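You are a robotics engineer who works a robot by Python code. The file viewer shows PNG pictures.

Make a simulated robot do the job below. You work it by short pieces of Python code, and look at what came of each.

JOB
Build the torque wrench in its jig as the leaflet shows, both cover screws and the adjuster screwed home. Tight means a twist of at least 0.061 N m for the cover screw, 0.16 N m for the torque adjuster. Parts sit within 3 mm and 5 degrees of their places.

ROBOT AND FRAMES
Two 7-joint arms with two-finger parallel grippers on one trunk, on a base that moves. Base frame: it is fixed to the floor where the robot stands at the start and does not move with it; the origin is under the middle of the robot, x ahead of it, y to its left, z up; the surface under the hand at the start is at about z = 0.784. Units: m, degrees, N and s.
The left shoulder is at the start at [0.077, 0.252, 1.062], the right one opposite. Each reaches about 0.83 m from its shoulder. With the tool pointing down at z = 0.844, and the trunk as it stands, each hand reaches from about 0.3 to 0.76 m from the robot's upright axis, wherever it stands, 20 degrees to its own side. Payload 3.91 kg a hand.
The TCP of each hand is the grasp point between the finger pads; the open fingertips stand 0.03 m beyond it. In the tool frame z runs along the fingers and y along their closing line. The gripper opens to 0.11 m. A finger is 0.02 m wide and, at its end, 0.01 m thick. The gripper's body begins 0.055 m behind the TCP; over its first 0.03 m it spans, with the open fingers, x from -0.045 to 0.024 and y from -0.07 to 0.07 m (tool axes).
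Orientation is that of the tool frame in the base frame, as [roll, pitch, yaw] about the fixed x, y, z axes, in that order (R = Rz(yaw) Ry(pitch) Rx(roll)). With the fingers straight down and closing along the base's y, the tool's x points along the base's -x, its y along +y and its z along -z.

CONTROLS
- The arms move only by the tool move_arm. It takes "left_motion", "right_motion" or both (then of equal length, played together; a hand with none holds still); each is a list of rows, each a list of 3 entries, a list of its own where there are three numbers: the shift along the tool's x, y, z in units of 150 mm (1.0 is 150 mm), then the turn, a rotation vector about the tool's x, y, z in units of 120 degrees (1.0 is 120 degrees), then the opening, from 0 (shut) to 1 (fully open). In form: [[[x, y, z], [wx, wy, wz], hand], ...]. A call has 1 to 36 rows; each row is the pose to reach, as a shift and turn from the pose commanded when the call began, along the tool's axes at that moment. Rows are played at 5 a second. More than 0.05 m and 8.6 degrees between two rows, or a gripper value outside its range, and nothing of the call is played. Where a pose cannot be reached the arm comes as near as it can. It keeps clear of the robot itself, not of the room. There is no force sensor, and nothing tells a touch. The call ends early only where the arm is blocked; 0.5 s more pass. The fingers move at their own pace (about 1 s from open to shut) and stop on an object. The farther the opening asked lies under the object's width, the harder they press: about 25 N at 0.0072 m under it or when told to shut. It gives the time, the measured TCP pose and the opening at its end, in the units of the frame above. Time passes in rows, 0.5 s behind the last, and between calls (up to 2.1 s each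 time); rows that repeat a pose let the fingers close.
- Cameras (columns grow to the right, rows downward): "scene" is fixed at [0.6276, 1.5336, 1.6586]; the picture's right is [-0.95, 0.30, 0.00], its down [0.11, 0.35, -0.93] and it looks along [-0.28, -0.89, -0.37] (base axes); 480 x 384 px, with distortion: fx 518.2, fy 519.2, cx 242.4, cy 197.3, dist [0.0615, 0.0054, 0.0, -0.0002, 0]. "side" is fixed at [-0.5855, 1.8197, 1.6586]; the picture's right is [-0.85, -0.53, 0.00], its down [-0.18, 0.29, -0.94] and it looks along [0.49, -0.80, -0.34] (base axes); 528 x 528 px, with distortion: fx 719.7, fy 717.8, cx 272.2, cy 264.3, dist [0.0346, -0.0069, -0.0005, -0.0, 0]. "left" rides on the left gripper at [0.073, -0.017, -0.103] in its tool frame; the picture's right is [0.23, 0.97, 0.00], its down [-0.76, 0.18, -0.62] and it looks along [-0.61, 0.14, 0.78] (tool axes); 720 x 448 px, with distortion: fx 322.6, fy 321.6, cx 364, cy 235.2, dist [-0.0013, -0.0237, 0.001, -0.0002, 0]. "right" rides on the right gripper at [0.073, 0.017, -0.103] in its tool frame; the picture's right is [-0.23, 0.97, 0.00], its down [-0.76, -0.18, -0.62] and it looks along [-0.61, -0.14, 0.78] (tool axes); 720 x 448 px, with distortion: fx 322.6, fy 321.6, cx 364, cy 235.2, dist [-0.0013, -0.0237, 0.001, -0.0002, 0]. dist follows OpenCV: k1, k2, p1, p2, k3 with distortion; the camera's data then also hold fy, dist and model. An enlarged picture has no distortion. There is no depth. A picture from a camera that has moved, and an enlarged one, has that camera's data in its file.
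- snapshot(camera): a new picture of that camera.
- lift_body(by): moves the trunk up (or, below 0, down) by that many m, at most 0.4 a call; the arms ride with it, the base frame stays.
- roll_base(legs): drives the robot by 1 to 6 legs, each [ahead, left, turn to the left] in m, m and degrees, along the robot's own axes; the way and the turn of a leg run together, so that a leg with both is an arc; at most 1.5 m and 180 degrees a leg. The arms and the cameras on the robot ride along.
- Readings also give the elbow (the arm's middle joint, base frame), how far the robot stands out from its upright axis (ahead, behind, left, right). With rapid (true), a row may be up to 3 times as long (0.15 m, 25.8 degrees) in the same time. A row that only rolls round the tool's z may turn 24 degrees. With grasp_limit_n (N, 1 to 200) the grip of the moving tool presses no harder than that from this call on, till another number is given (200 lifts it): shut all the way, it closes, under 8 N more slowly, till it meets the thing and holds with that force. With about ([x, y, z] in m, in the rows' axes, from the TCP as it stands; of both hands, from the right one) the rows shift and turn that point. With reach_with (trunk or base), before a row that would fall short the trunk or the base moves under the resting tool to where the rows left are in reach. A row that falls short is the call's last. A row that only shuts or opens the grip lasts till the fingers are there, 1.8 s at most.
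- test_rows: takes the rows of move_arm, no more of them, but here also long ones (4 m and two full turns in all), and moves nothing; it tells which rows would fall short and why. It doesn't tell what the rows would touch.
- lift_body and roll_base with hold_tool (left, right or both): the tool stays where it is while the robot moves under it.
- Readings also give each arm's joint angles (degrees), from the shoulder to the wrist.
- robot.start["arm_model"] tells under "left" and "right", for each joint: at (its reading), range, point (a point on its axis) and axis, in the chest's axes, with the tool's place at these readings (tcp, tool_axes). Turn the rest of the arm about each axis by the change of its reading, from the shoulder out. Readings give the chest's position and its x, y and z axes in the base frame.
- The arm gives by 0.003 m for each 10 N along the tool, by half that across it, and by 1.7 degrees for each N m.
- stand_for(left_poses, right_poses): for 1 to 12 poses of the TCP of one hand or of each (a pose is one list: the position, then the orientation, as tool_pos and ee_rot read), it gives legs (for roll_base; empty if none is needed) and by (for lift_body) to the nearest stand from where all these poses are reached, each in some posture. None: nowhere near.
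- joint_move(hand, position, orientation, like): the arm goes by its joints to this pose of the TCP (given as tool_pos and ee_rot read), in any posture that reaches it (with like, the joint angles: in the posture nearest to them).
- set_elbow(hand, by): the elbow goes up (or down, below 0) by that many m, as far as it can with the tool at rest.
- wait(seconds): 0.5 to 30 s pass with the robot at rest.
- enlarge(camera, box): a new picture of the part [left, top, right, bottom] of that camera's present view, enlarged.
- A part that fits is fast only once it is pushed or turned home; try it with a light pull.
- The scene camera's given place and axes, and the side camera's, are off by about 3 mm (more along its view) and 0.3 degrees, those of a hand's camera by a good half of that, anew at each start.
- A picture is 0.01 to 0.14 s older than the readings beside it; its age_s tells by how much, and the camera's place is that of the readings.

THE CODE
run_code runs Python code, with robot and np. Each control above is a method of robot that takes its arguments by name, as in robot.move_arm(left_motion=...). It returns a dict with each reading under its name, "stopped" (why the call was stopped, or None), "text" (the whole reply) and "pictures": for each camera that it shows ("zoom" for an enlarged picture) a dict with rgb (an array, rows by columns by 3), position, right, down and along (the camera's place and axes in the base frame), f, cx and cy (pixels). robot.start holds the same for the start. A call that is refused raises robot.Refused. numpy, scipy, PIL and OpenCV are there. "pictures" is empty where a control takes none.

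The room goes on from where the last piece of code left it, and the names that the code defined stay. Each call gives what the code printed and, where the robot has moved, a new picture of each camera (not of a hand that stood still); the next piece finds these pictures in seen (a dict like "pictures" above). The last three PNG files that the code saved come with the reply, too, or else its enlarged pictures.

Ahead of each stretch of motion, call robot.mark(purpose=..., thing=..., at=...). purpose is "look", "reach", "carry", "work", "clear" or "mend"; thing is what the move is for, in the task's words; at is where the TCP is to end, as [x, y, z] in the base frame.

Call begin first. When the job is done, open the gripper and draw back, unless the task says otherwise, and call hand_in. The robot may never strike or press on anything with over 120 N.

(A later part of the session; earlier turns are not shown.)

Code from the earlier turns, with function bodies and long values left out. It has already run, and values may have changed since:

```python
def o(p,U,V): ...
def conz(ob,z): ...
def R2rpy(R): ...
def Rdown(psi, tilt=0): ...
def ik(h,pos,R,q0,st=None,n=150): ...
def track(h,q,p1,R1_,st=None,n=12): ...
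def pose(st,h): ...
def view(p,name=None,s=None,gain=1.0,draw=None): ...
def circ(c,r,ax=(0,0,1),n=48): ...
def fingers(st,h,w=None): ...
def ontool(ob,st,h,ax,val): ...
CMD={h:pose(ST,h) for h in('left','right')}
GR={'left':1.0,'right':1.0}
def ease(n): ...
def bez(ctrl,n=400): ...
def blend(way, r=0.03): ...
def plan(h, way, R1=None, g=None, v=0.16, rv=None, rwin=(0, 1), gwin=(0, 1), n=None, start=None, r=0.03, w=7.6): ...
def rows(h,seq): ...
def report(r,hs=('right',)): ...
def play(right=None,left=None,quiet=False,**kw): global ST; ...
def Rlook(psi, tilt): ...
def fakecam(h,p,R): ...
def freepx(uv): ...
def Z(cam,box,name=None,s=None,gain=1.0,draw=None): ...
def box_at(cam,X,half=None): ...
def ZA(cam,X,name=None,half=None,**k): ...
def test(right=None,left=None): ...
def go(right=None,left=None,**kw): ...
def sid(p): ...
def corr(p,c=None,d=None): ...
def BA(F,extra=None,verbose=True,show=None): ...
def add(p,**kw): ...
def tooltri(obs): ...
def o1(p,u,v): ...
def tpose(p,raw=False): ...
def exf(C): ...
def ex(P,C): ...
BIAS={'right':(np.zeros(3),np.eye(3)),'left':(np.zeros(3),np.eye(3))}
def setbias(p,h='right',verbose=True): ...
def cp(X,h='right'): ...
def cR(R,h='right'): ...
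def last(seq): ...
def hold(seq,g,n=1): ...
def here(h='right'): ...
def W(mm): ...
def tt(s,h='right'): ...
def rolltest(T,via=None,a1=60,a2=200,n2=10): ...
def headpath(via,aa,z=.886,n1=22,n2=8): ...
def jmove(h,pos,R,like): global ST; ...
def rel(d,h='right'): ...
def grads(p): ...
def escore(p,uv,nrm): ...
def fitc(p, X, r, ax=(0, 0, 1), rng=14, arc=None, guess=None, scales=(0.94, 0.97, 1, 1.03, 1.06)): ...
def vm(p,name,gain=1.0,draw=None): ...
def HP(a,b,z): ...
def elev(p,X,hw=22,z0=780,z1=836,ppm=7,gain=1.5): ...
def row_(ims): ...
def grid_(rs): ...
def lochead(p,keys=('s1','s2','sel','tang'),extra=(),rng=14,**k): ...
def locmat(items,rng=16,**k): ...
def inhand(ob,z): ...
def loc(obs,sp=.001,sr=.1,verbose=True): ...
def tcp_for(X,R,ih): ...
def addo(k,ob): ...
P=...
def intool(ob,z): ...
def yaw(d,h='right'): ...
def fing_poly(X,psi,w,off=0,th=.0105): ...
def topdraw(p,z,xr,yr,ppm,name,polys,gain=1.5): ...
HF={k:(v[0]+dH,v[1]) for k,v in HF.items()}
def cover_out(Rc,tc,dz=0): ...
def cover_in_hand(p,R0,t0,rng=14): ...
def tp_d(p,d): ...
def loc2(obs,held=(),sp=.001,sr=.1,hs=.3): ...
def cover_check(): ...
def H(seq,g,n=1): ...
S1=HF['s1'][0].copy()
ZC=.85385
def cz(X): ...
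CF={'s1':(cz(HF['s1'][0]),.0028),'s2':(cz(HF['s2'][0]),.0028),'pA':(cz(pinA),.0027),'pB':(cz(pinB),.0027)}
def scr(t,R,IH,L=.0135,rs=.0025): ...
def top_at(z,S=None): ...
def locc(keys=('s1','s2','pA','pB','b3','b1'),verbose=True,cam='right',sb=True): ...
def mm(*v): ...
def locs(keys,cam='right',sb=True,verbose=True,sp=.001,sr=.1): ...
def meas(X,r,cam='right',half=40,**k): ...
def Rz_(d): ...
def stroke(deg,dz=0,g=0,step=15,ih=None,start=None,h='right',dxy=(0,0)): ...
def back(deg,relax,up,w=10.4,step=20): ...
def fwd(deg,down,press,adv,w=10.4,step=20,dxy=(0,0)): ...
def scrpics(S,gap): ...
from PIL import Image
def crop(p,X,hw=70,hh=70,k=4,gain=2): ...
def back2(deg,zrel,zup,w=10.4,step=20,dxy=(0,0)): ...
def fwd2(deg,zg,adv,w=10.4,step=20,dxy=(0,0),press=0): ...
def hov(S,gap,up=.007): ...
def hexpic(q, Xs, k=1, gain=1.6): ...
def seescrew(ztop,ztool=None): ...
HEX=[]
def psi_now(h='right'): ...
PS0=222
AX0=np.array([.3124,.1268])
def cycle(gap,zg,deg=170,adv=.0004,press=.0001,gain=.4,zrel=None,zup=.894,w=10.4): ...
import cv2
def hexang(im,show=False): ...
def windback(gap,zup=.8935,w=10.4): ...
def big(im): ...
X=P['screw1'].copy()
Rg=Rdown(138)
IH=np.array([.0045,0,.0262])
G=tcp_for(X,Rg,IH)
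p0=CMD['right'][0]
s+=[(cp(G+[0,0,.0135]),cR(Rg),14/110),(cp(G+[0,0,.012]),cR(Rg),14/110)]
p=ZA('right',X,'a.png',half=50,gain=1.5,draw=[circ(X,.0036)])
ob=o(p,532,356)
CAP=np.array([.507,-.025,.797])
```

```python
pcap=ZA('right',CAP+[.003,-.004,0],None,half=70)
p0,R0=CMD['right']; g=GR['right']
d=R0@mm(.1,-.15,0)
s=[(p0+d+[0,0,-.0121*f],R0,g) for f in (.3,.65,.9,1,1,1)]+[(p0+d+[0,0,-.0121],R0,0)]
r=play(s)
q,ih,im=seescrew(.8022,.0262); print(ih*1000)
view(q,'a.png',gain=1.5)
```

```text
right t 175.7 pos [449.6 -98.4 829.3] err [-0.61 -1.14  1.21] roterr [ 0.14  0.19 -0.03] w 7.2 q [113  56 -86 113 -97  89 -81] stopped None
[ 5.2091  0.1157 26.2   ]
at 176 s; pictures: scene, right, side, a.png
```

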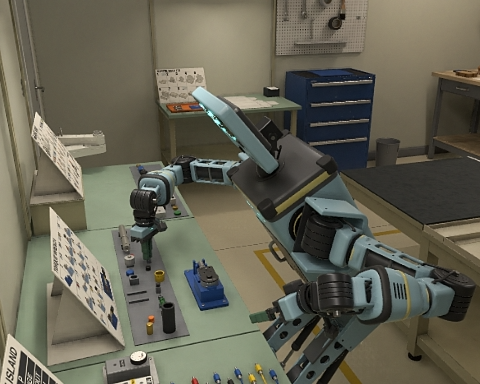

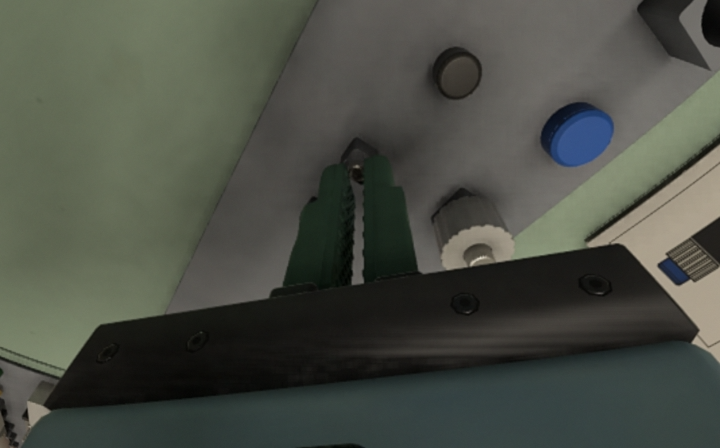

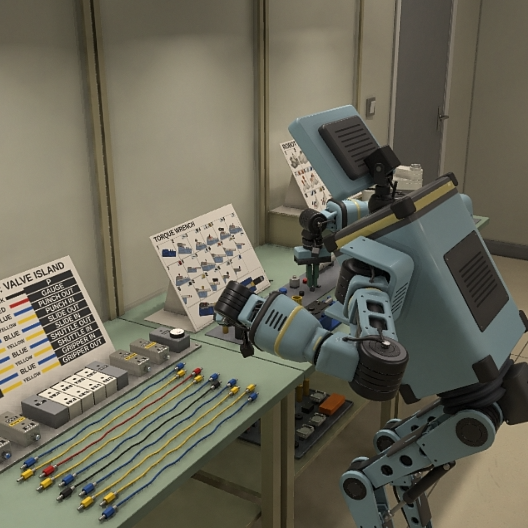

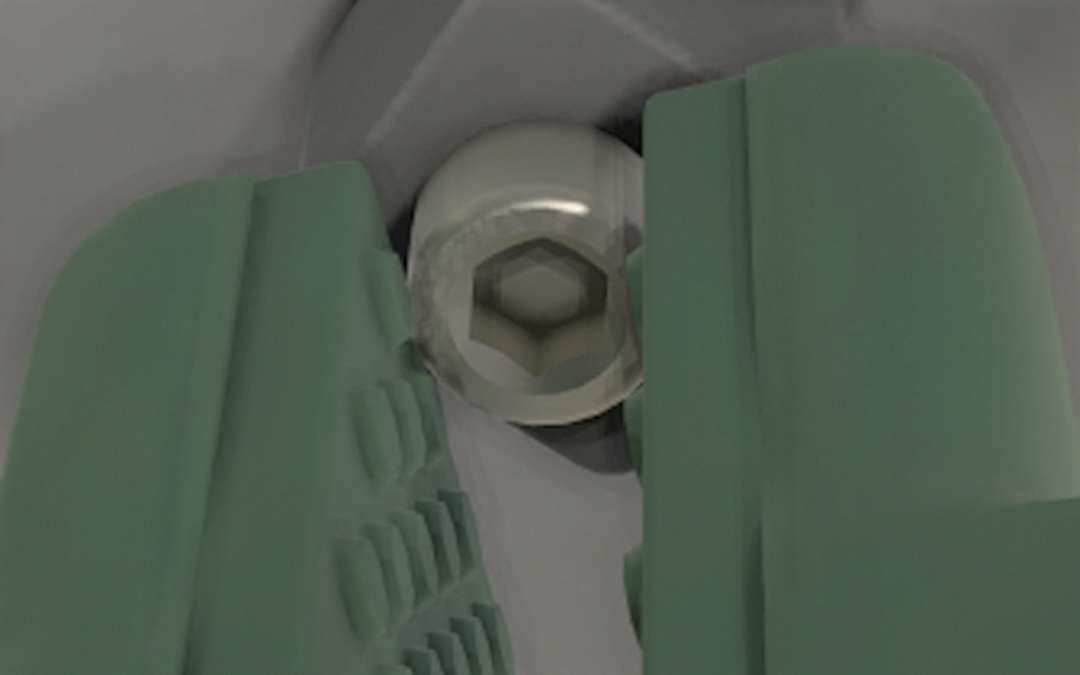

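```python
IH=np.array([.0049,-.0001,.0268])
S2=HF['s2'][0].copy(); S2[2]=ZC
T1=tcp_for(S2+mm(-1,.3,5+12+5),Rg,IH)
robot.mark(purpose='carry',thing='cover screw',at=[float(v) for v in tcp_for(S2+[0,0,.0085],Rg,IH)])
p0,R0=CMD['right']
s=[(p0+[0,0,dz],R0,0) for dz in (.004,.012,.026)]
s2=plan('right',[p0+[0,0,.07],cp(T1+[.05,-.07,.025]),cp(T1+[0,0,.014]),cp(T1+[0,0,.005])],R0,v=.18,start=s[-1])
s=s+s2+[(cp(T1+[0,0,.002]),R0,0),(cp(T1),R0,0)]
for a in s: print(np.round(a[0]*1000,1),a[2])
r=go(s)
t,R=tpose(ZA('right',S2,None,half=40))
p=ZA('right',S2,'a.png',half=70,gain=1.8,draw=[circ(Xk,rk) for Xk,rk in CF.values()])
```

```text
[450.2 -97.3 832.1] 0
[450.2 -97.3 840.1] 0
[450.2 -97.3 854.1] 0
[450.2 -97.3 862.9] 0
[448.3 -94.6 888.8] 0
[430.2 -69.8 903.5] 0
[409.7 -41.6 908.9] 0
[389.1 -13.5 914.4] 0
[368.6  14.7 919.9] 0
[348.1  42.9 924.7] 0
[327.5  71.4 924.5] 0
[307.1  99.9 920.1] 0
[292.1 120.9 914.7] 0
[290.4 123.4 907.4] 0
[290.4 123.4 904.4] 0
[290.4 123.4 902.4] 0
right t 179.2 pos [289.7 121.9 901.8] err [-0.68 -1.48 -0.65] roterr [ 0.14  0.19 -0.03] w 6.1 q [123  21 -85 131 -86  94 -28] stopped None
at 179 s; pictures: scene, right, side, a.png
```

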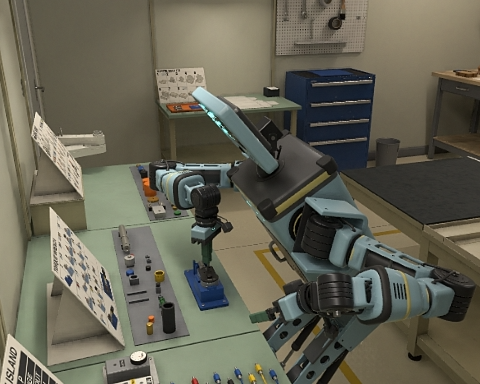

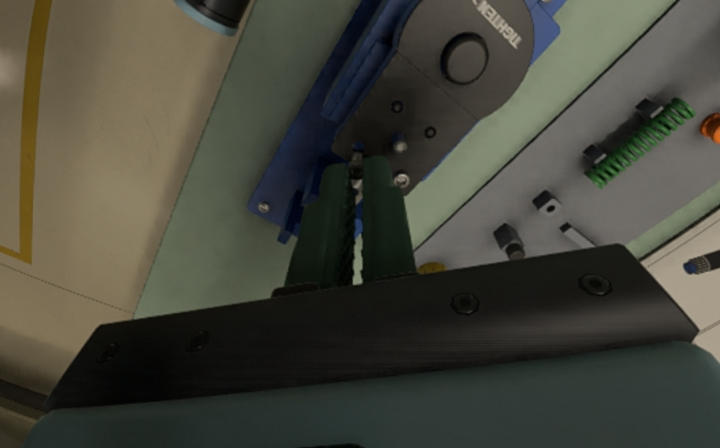

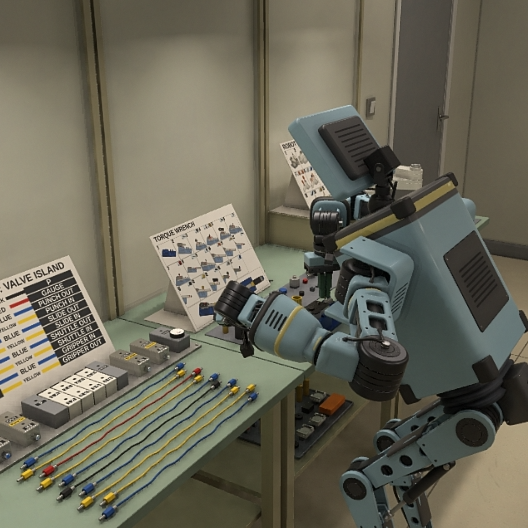

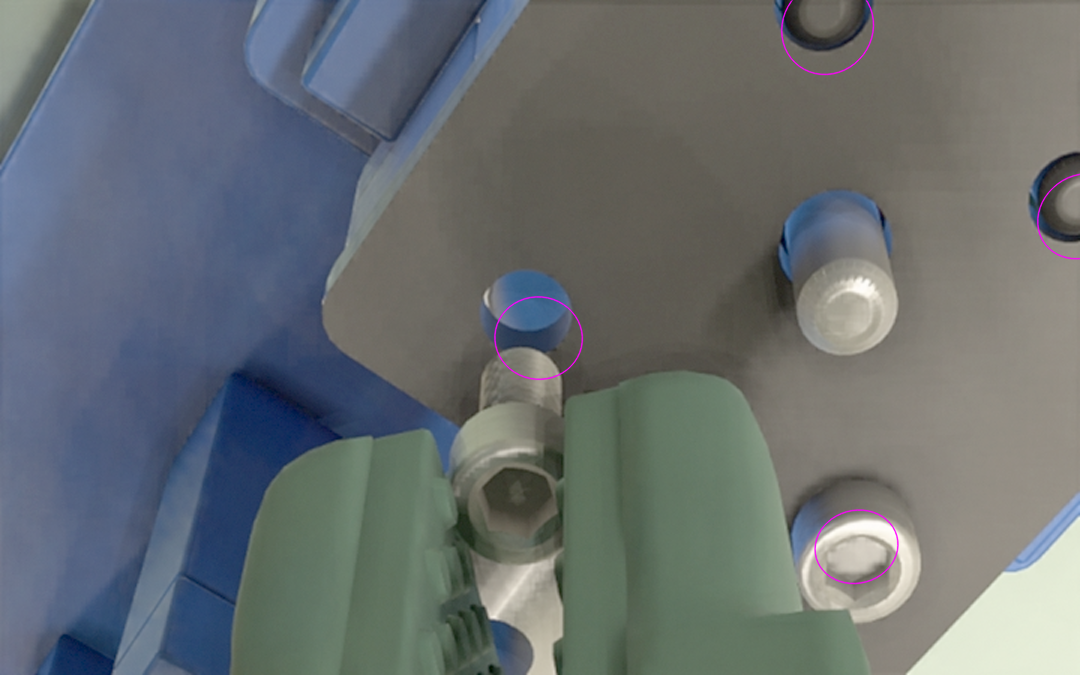

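```python
p=locs(('b4','pin'),sb=False)
for k in ('s2','pA','pB'): print(k,np.round((meas(*CF[k])-CF[k][0])*1000,2))
t,R=tpose(p); print(t*1000)
c=t+R@(IH+[0,0,.010])
q1=ZA('left',c,'b.png',half=10,gain=2.0,draw=scr(t,R,IH,L=.011)+[circ(*CF['s2'])])
q2=ZA('scene',c,'c.png',half=8,gain=2.0,draw=scr(t,R,IH,L=.011)+[circ(*CF['s2'])])
q=ZA('right',t+R@(IH+[0,0,.010]),'a.png',half=35,gain=1.6,draw=scr(t,R,IH,L=.011))
```

```text
raw {'b4': [0.19, -0.43], 'pin': [0.77, 0.88]}
loc [ 0.14 -0.73 -1.1 ] [ 0.047 -0.064 -0.205] res px [ 0.2 -0.3 -0.2  0.3]
fit {'b4': [0.0, -0.04], 'pin': [-0.02, 0.03]}
s2 [-1.15  0.25  0.  ]
pA [-0.82  0.32  0.  ]
pB [-1.14  0.15  0.  ]
[290.2753 121.4765 901.8855]
at 179 s; pictures: b.png, c.png, a.png
```

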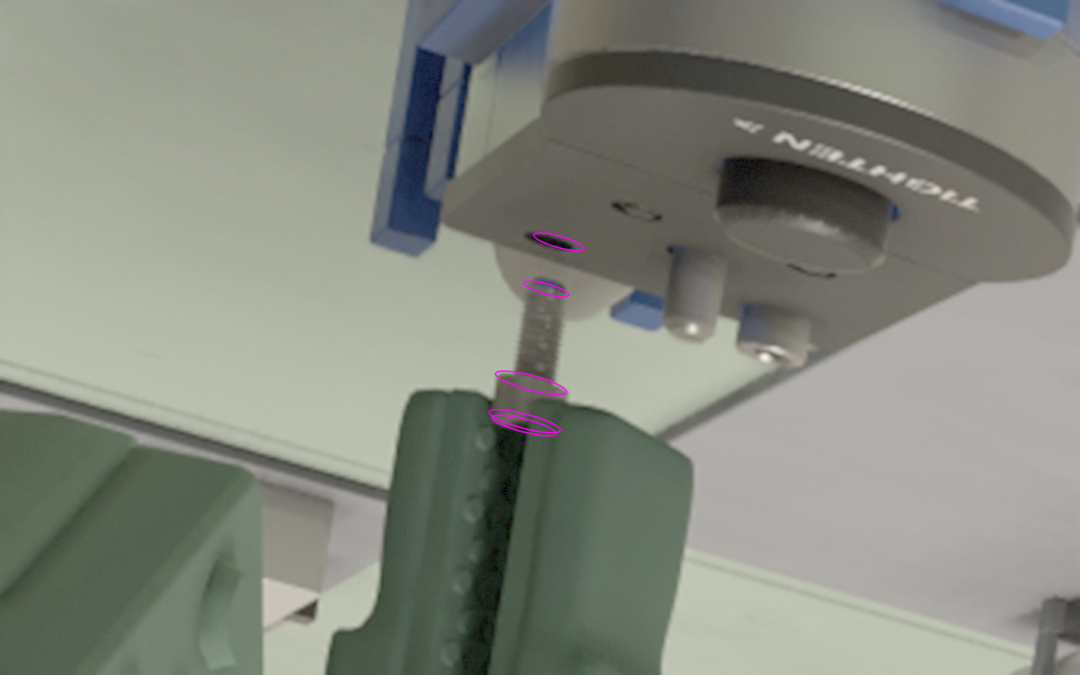

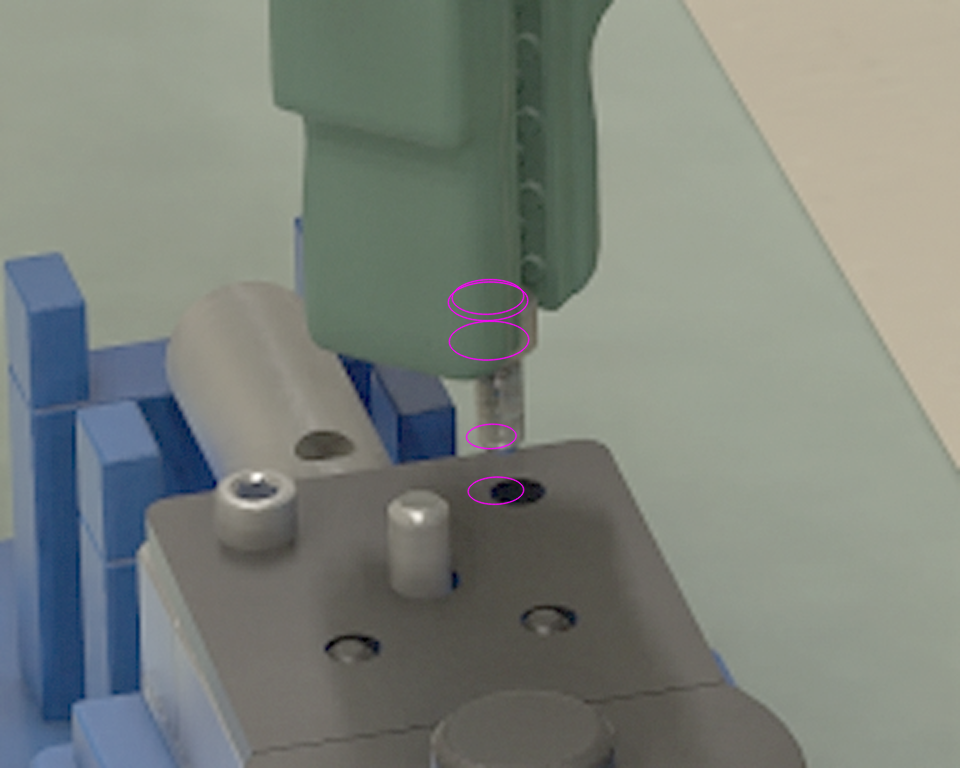

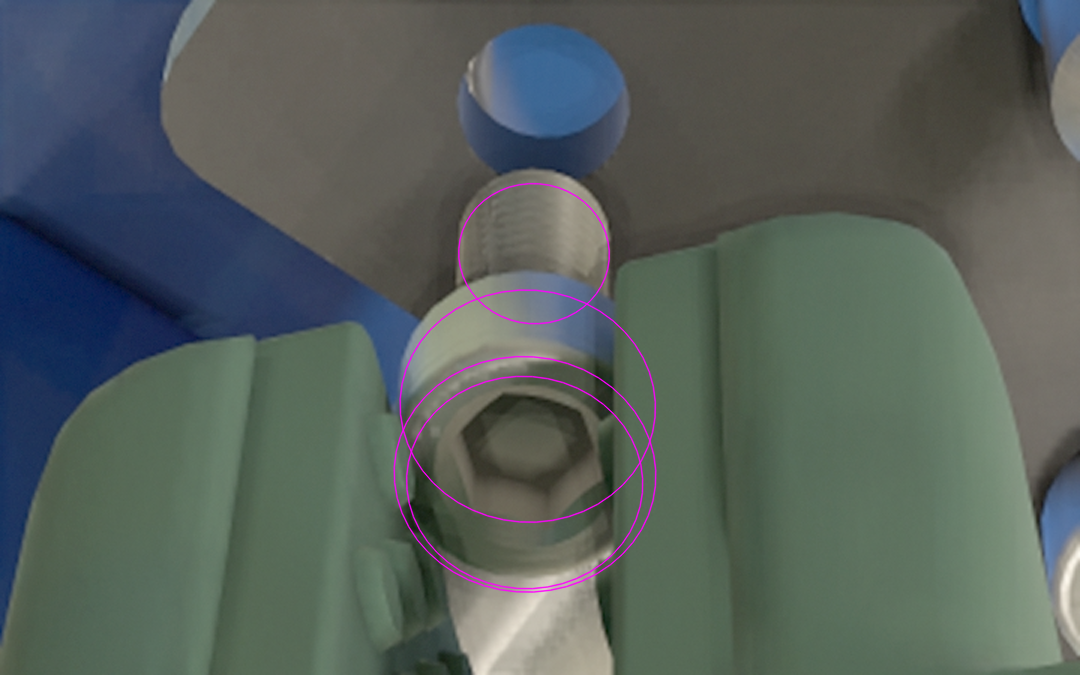

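```python
IH=np.array([.0049,-.0001,.028])
hole=conz(o(q,543,103),ZC); tip=t+R@(IH+[0,0,.017])
print(hole*1000,tip*1000)
aim=hole+mm(.35,0,1.2)
d=aim-tip; print(d*1000)
p0,R0=CMD['right']
s=[(p0+d*np.array([.6,.6,.4]),R0,0),(p0+d*np.array([1,1,.8]),R0,0),(p0+d,R0,0)]
r=play(s)
def tipcheck(S,z0):
    t,R=tpose(ZA('right',S,None,half=40))
    c=t+R@(IH+[0,0,.010])
    q1=ZA('left',c,'b.png',half=10,gain=2.0)
    q2=ZA('scene',c,'c.png',half=8,gain=2.0)
    q=ZA('right',t+R@(IH+[0,0,.010]),'a.png',half=35,gain=1.6,draw=scr(t,R,IH,L=.011)+[circ(t+R@np.array([IH[0],IH[1],IH[2]+.017+z0]),.0028)])
    return q
q=tipcheck(S2,.0012)
```

```text
[285.0597 127.0168 853.85  ] [286.5472 124.4036 856.8682]
[-1.1375  2.6132 -1.8182]
right t 179.9 pos [288.8 125.9 900.8] err [-0.44 -0.1   0.17] roterr [ 0.08 -0.03 -0.03] w 6.1 q [123  21 -85 131 -86  94 -27] stopped None
at 180 s; pictures: scene, right, side, b.png, c.png, a.png
```

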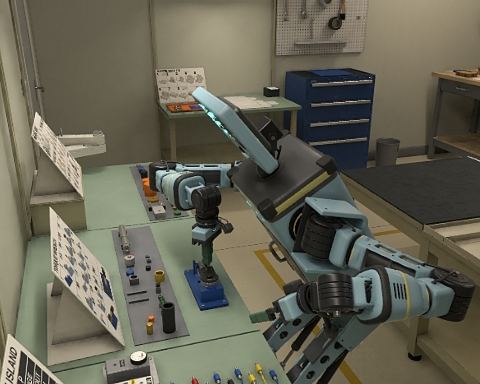

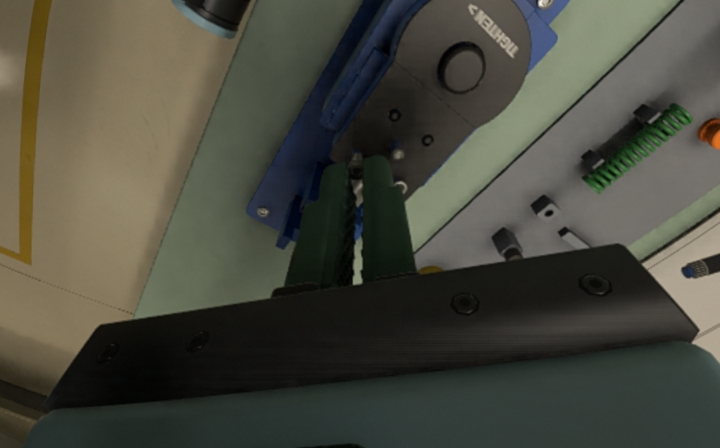

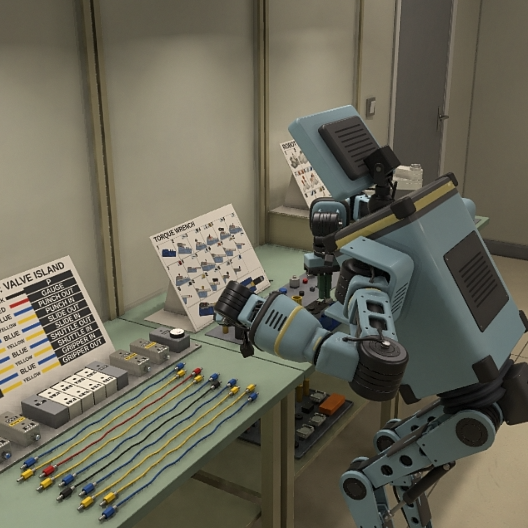

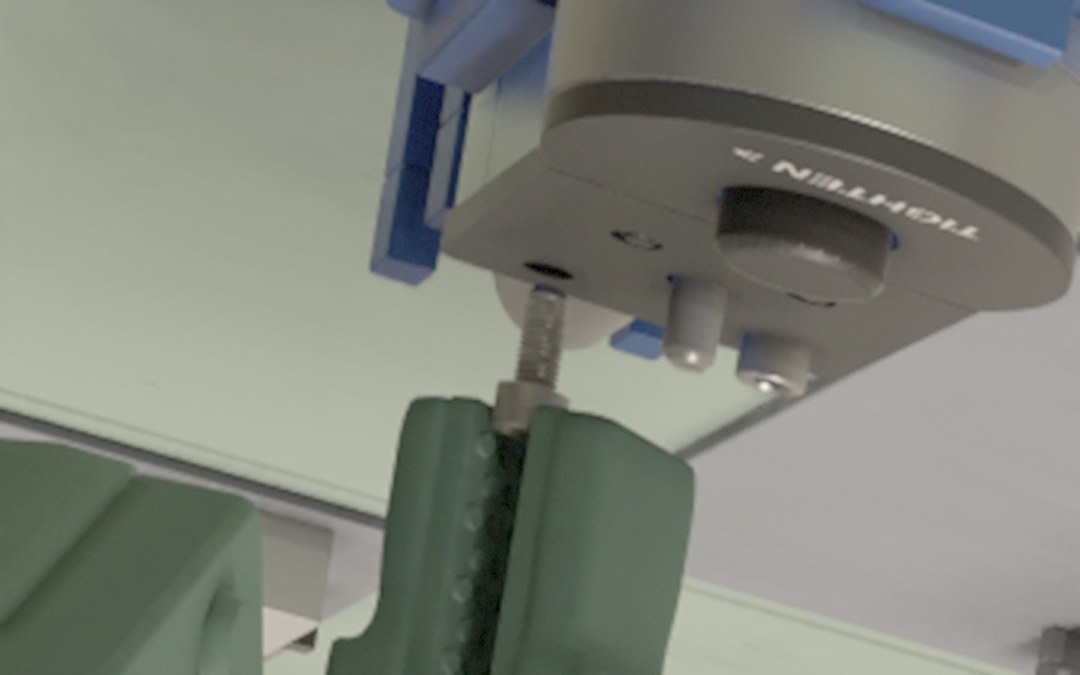

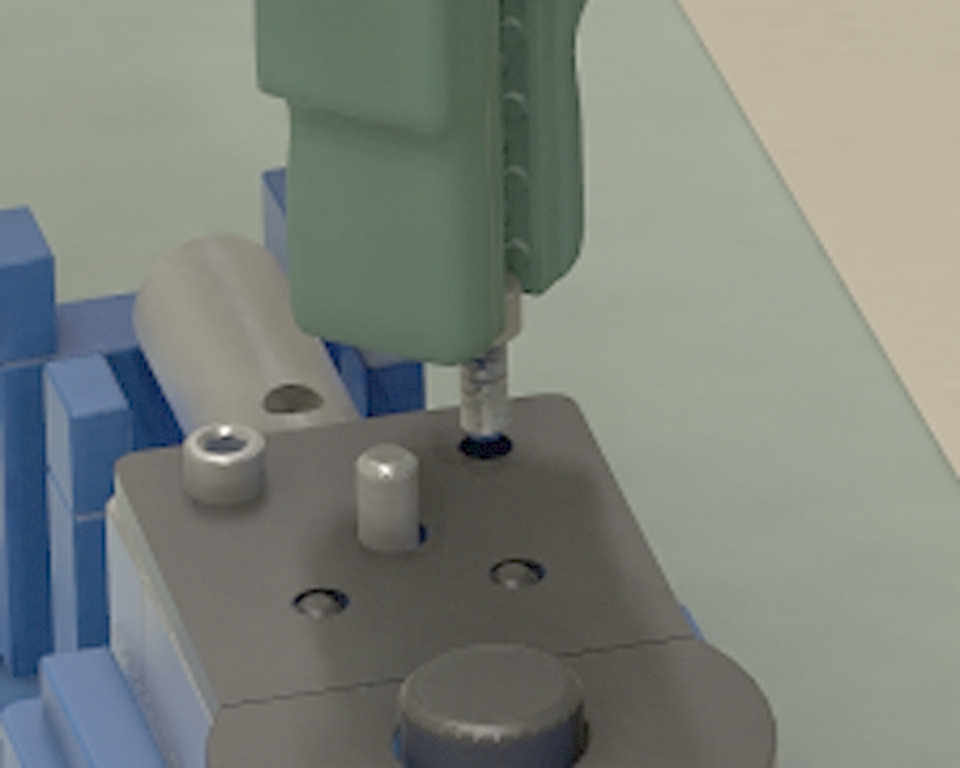

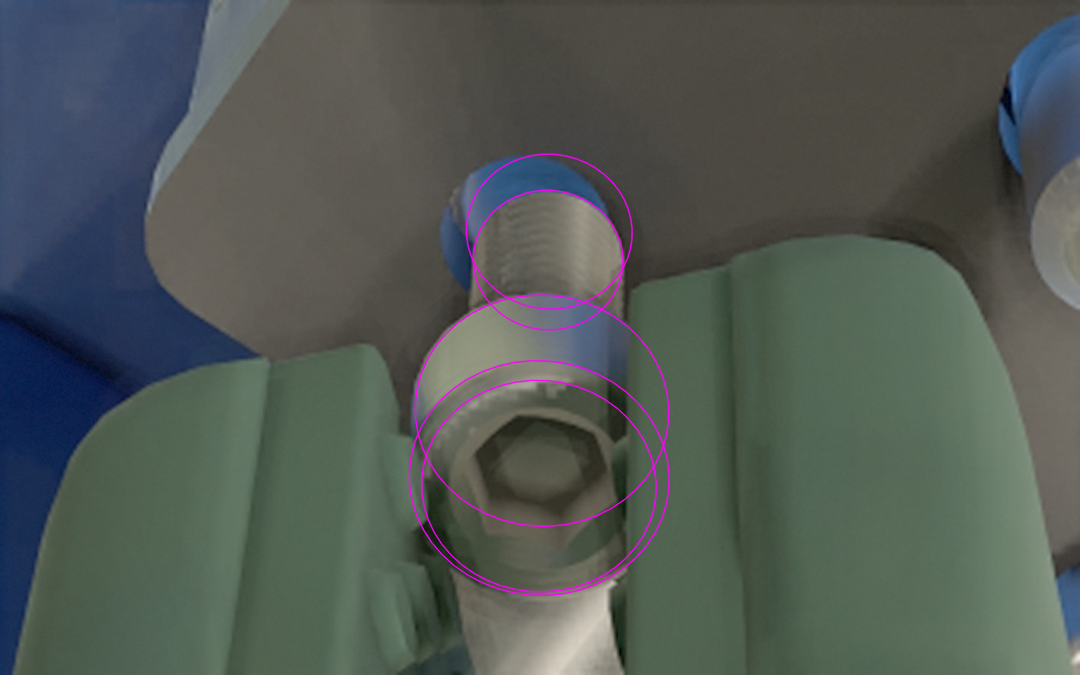

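```python
p0,R0=CMD['right']
d=mm(0,-.7,0)
s=[(p0+d,R0,0)]+[(p0+d+mm(0,0,-z),R0,0) for z in (1.5,3.5,5.5,7.5,9.3,10.3)]
r=play(s)
q=tipcheck(S2,-.008)
```

```text
right t 181.6 pos [290.9 125.3 890.7] err [1.66 0.   0.37] roterr [-0.06 -0.04 -0.03] w 6.1 q [122  21 -86 131 -88  94 -27] stopped None
at 182 s; pictures: scene, right, side, b.png, c.png, a.png
```

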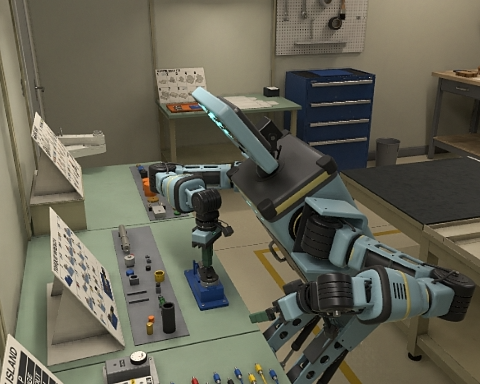

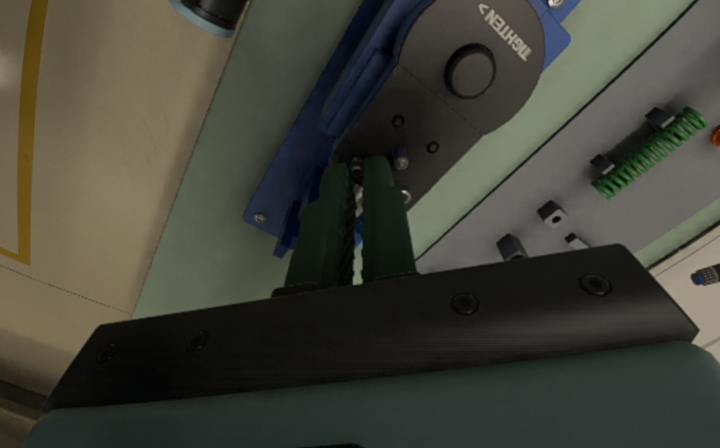

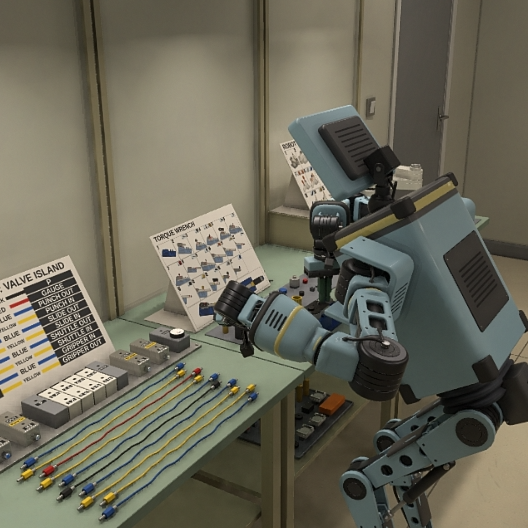

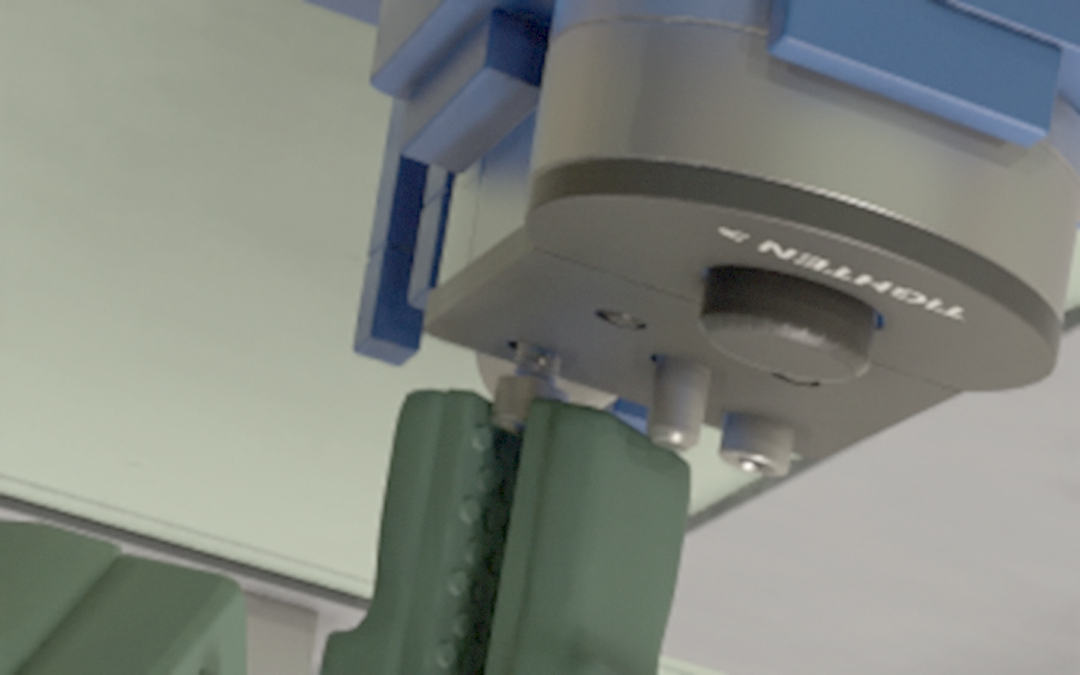

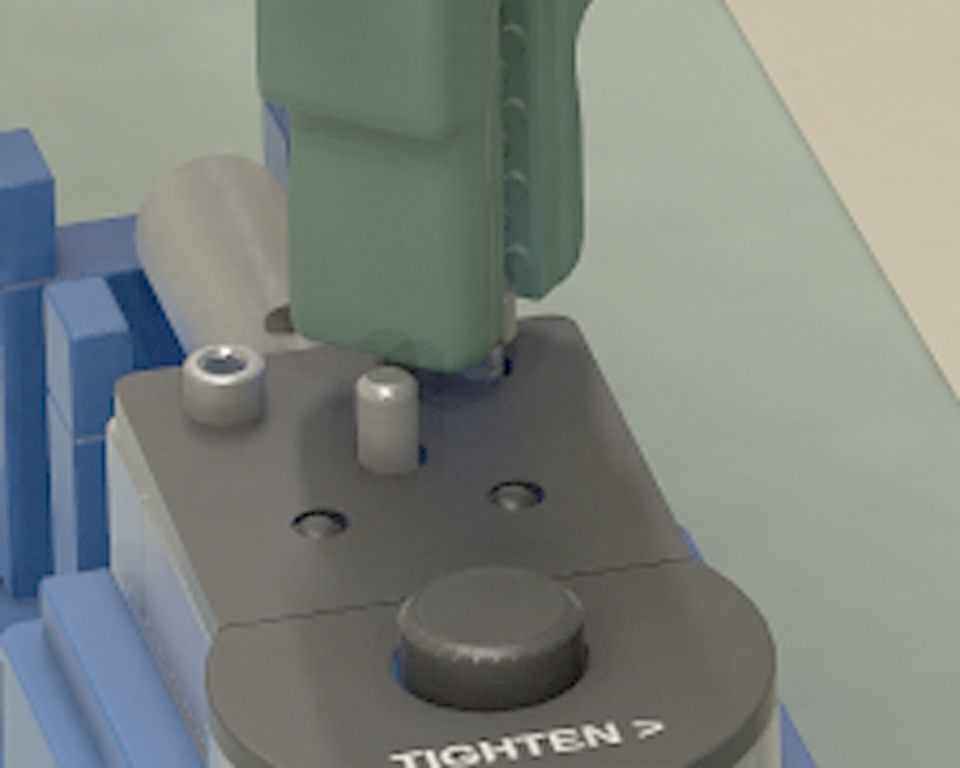

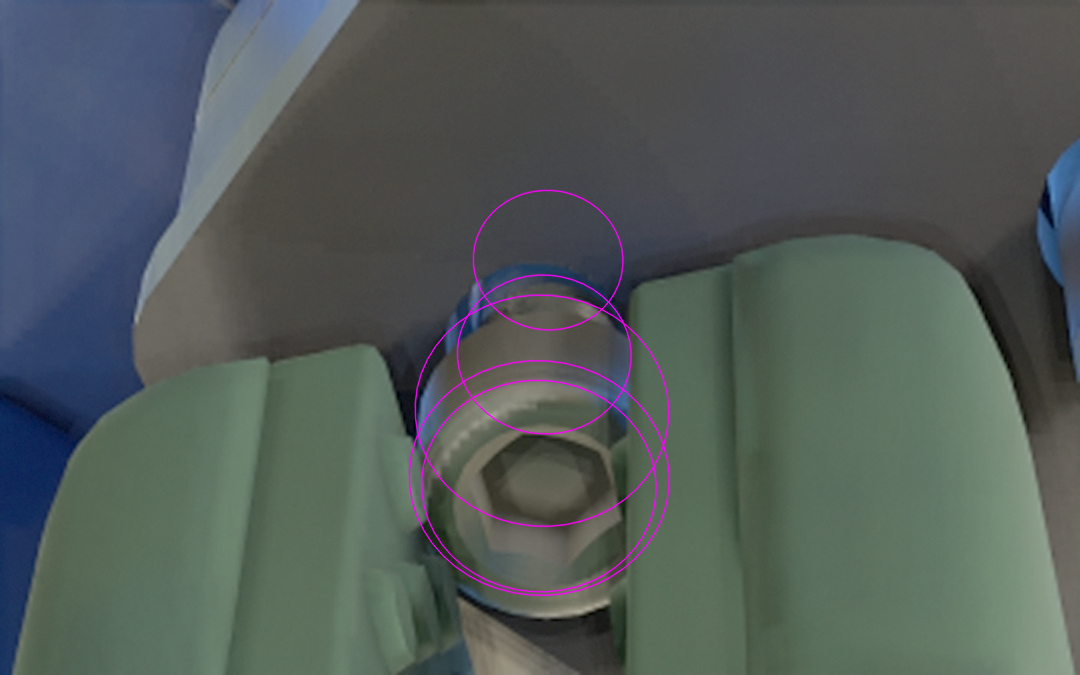

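```python
IH=np.array([.0045,-.0001,.028])
robot.mark(purpose='work',thing='cover screw',at=[float(v) for v in tcp_for(S2+[0,0,.005],Rdown(-42),[.0045,0,.026])])
p0,R0=CMD['right']
s=[(p0+mm(0,0,-1),R0,0),(p0+mm(0,0,-1.8),R0,0)]
s+=stroke(180,dz=-.0004,step=20,start=s[-1])
r=play(s)
SS=S2; PS0=138; AX0=(CMD['right'][0]+CMD['right'][1]@IH)[:2].copy(); print(AX0)
q,ih,im=seescrew(ZC+.0085,.0275); print(ih*1000); HEX=[im,im]
view(q,'a.png',gain=1.6)
q1=ZA('left',S2+[0,0,.004],'b.png',half=10,gain=2.0)
q2=ZA('scene',S2+[0,0,.004],'c.png',half=8,gain=2.0)
```

```text
right t 184.4 pos [282.9 131.6 890.5] err [0.45 0.4  2.44] roterr [-0.19 -0.32 -0.12] w 6.1 q [125  19 -89 132 -87  90 155] stopped None
[0.2859 0.128 ]
[ 4.218 -0.045 27.5  ]
at 184 s; pictures: scene, right, side, a.png, b.png, c.png
```

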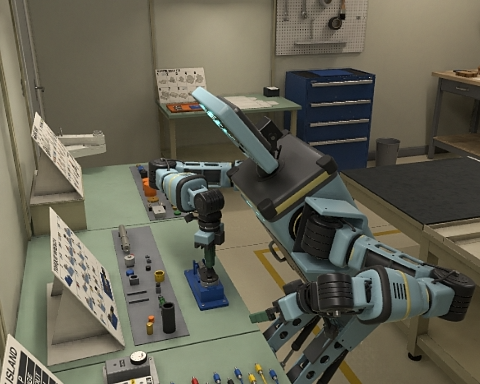

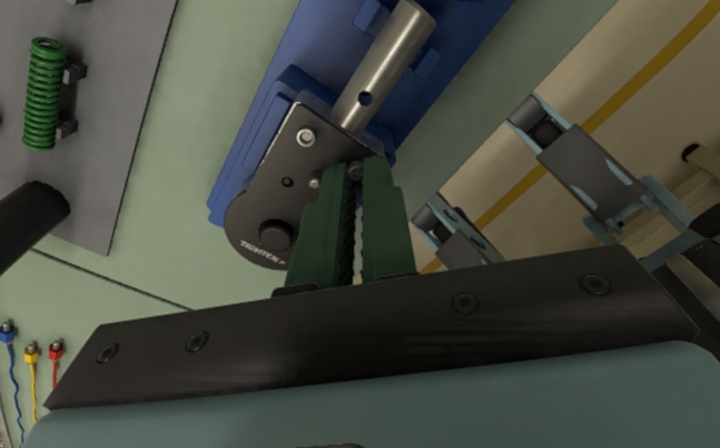

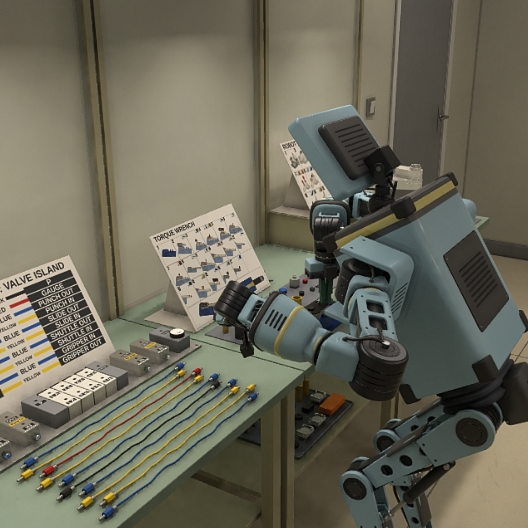

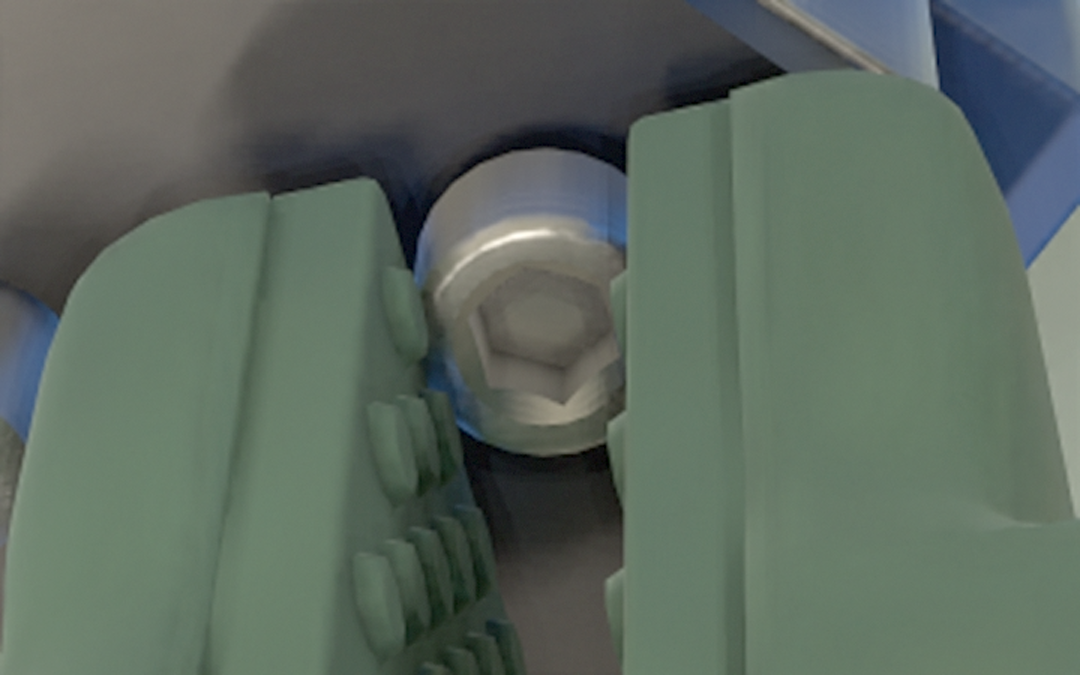

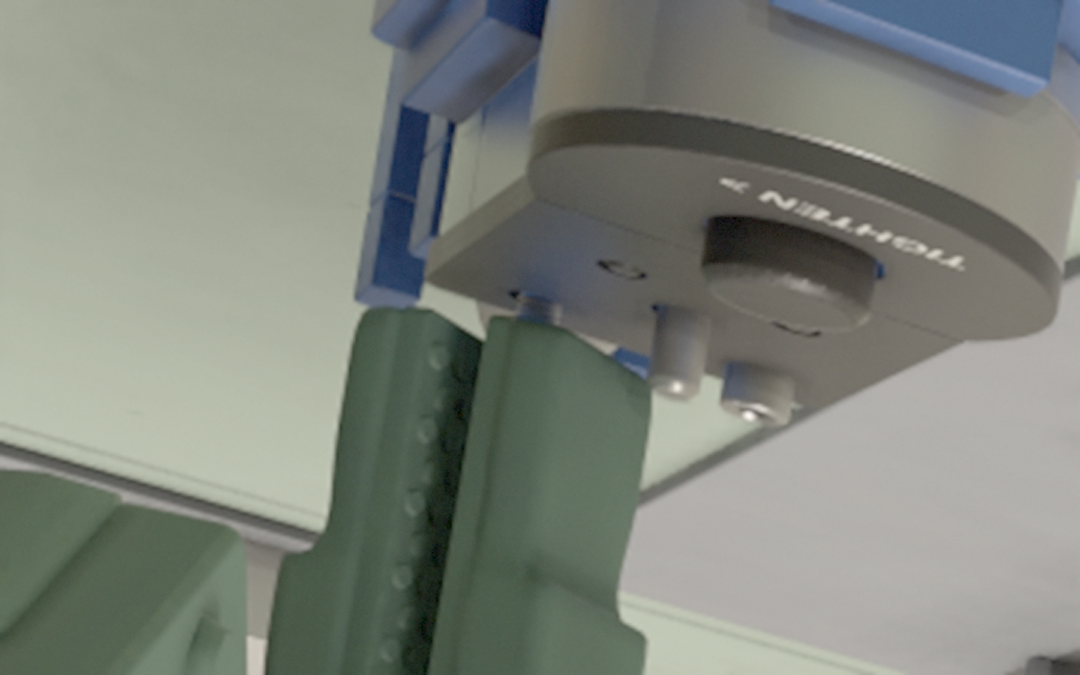

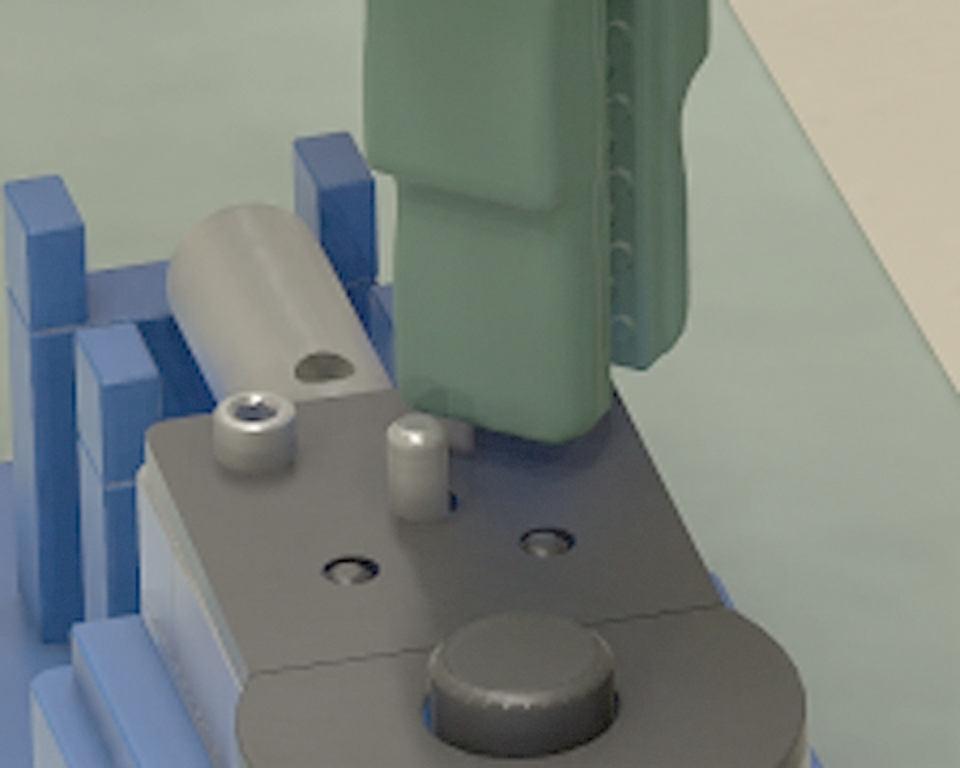

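```python
LH=[]
def cycle(gap,zg,deg=180,adv=.0004,press=.0001,gain=.4,zrel=None,zup=.894,w=10.4):
    ztop=ZC+(gap+5)/1000
    bk=(PS0-psi_now())%360
    ax=(CMD['right'][0]+CMD['right'][1]@IH)[:2]
    r=play(back2(bk,CMD['right'][0][2] if zrel is None else zrel,zup,w=w,dxy=(AX0-ax)*.6))
    q,ih,im=seescrew(ztop); HEX.append(im)
    ql=ZA('left',SS+[0,0,.004],None,half=10); LH.append(crop(ql,SS+[0,0,.004],38,42,4,gain=1.8))
    e=ih-np.array([IH[0],-.0001,0]); e[2]=0
    d=CMD['right'][1]@e
    print('hover: screw in tool',np.round(ih*1000,2),'corr',np.round(d[:2]*1000*gain,2))
    if np.linalg.norm(e)>.002:
        view(q,'a.png',gain=1.8); print('too far, look'); return False
    if abs(e[1])>.0006: d=d*gain+CMD['right'][1][:,1]*e[1]*(.75-gain)
    else: d=d*gain
    r=play(fwd2(deg,zg,adv,dxy=d[:2],press=press,w=w))
    q,ih,im=seescrew(ztop-adv); HEX.append(im)
    print('end: screw in tool',np.round(ih*1000,2),'axis',np.round((CMD['right'][0]+CMD['right'][1]@IH)*1000,2))
    view(q,'a.png',gain=1.8)
    Image.fromarray(np.hstack([big(h) for h in HEX[-4:]])).save('b.png')
    Image.fromarray(np.hstack(LH[-4:])).save('c.png')
    return True
cycle(3.3,.8872,zrel=.8902,zup=.8958,press=.0004) and cycle(2.9,.8866,zup=.895,press=.0003)
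```

```text
right t 187.9 pos [288.7 124.8 894.7] err [-0.56 -0.51 -1.17] roterr [ 0.08 -0.03  0.3 ] w 10.3 q [120  21 -84 132 -88  96 -28] stopped None
hover: screw in tool [ 3.3   0.72 33.72] corr [ 0.58 -0.08]
right t 191.7 pos [283.7 130.4 886.5] err [ 0.5  -0.92  0.17] roterr [ 0.14  0.18 -0.2 ] w 6.8 q [122  20 -87 132 -88  93 154] stopped None
end: screw in tool [ 4.18  0.05 24.58] axis [286.65 128.1  858.37]
right t 194.6 pos [290.1 124.9 895.7] err [ 0.54 -0.47  0.63] roterr [ 0.1  -0.31  0.3 ] w 10.8 q [121  20 -83 132 -87  96 -27] stopped None
hover: screw in tool [ 3.13  0.3  33.32] corr [ 0.51 -0.25]
right t 198.3 pos [283.8 130.3 887. ] err [ 0.54 -0.69  1.17] roterr [-0.34 -0.05 -0.3 ] w 7.0 q [120  19 -85 131 -89  95 154] stopped None
end: screw in tool [ 3.62 -0.02 24.48] axis [286.7  127.78 857.87]
at 198 s; pictures: scene, right, side, a.png, b.png, c.png
```

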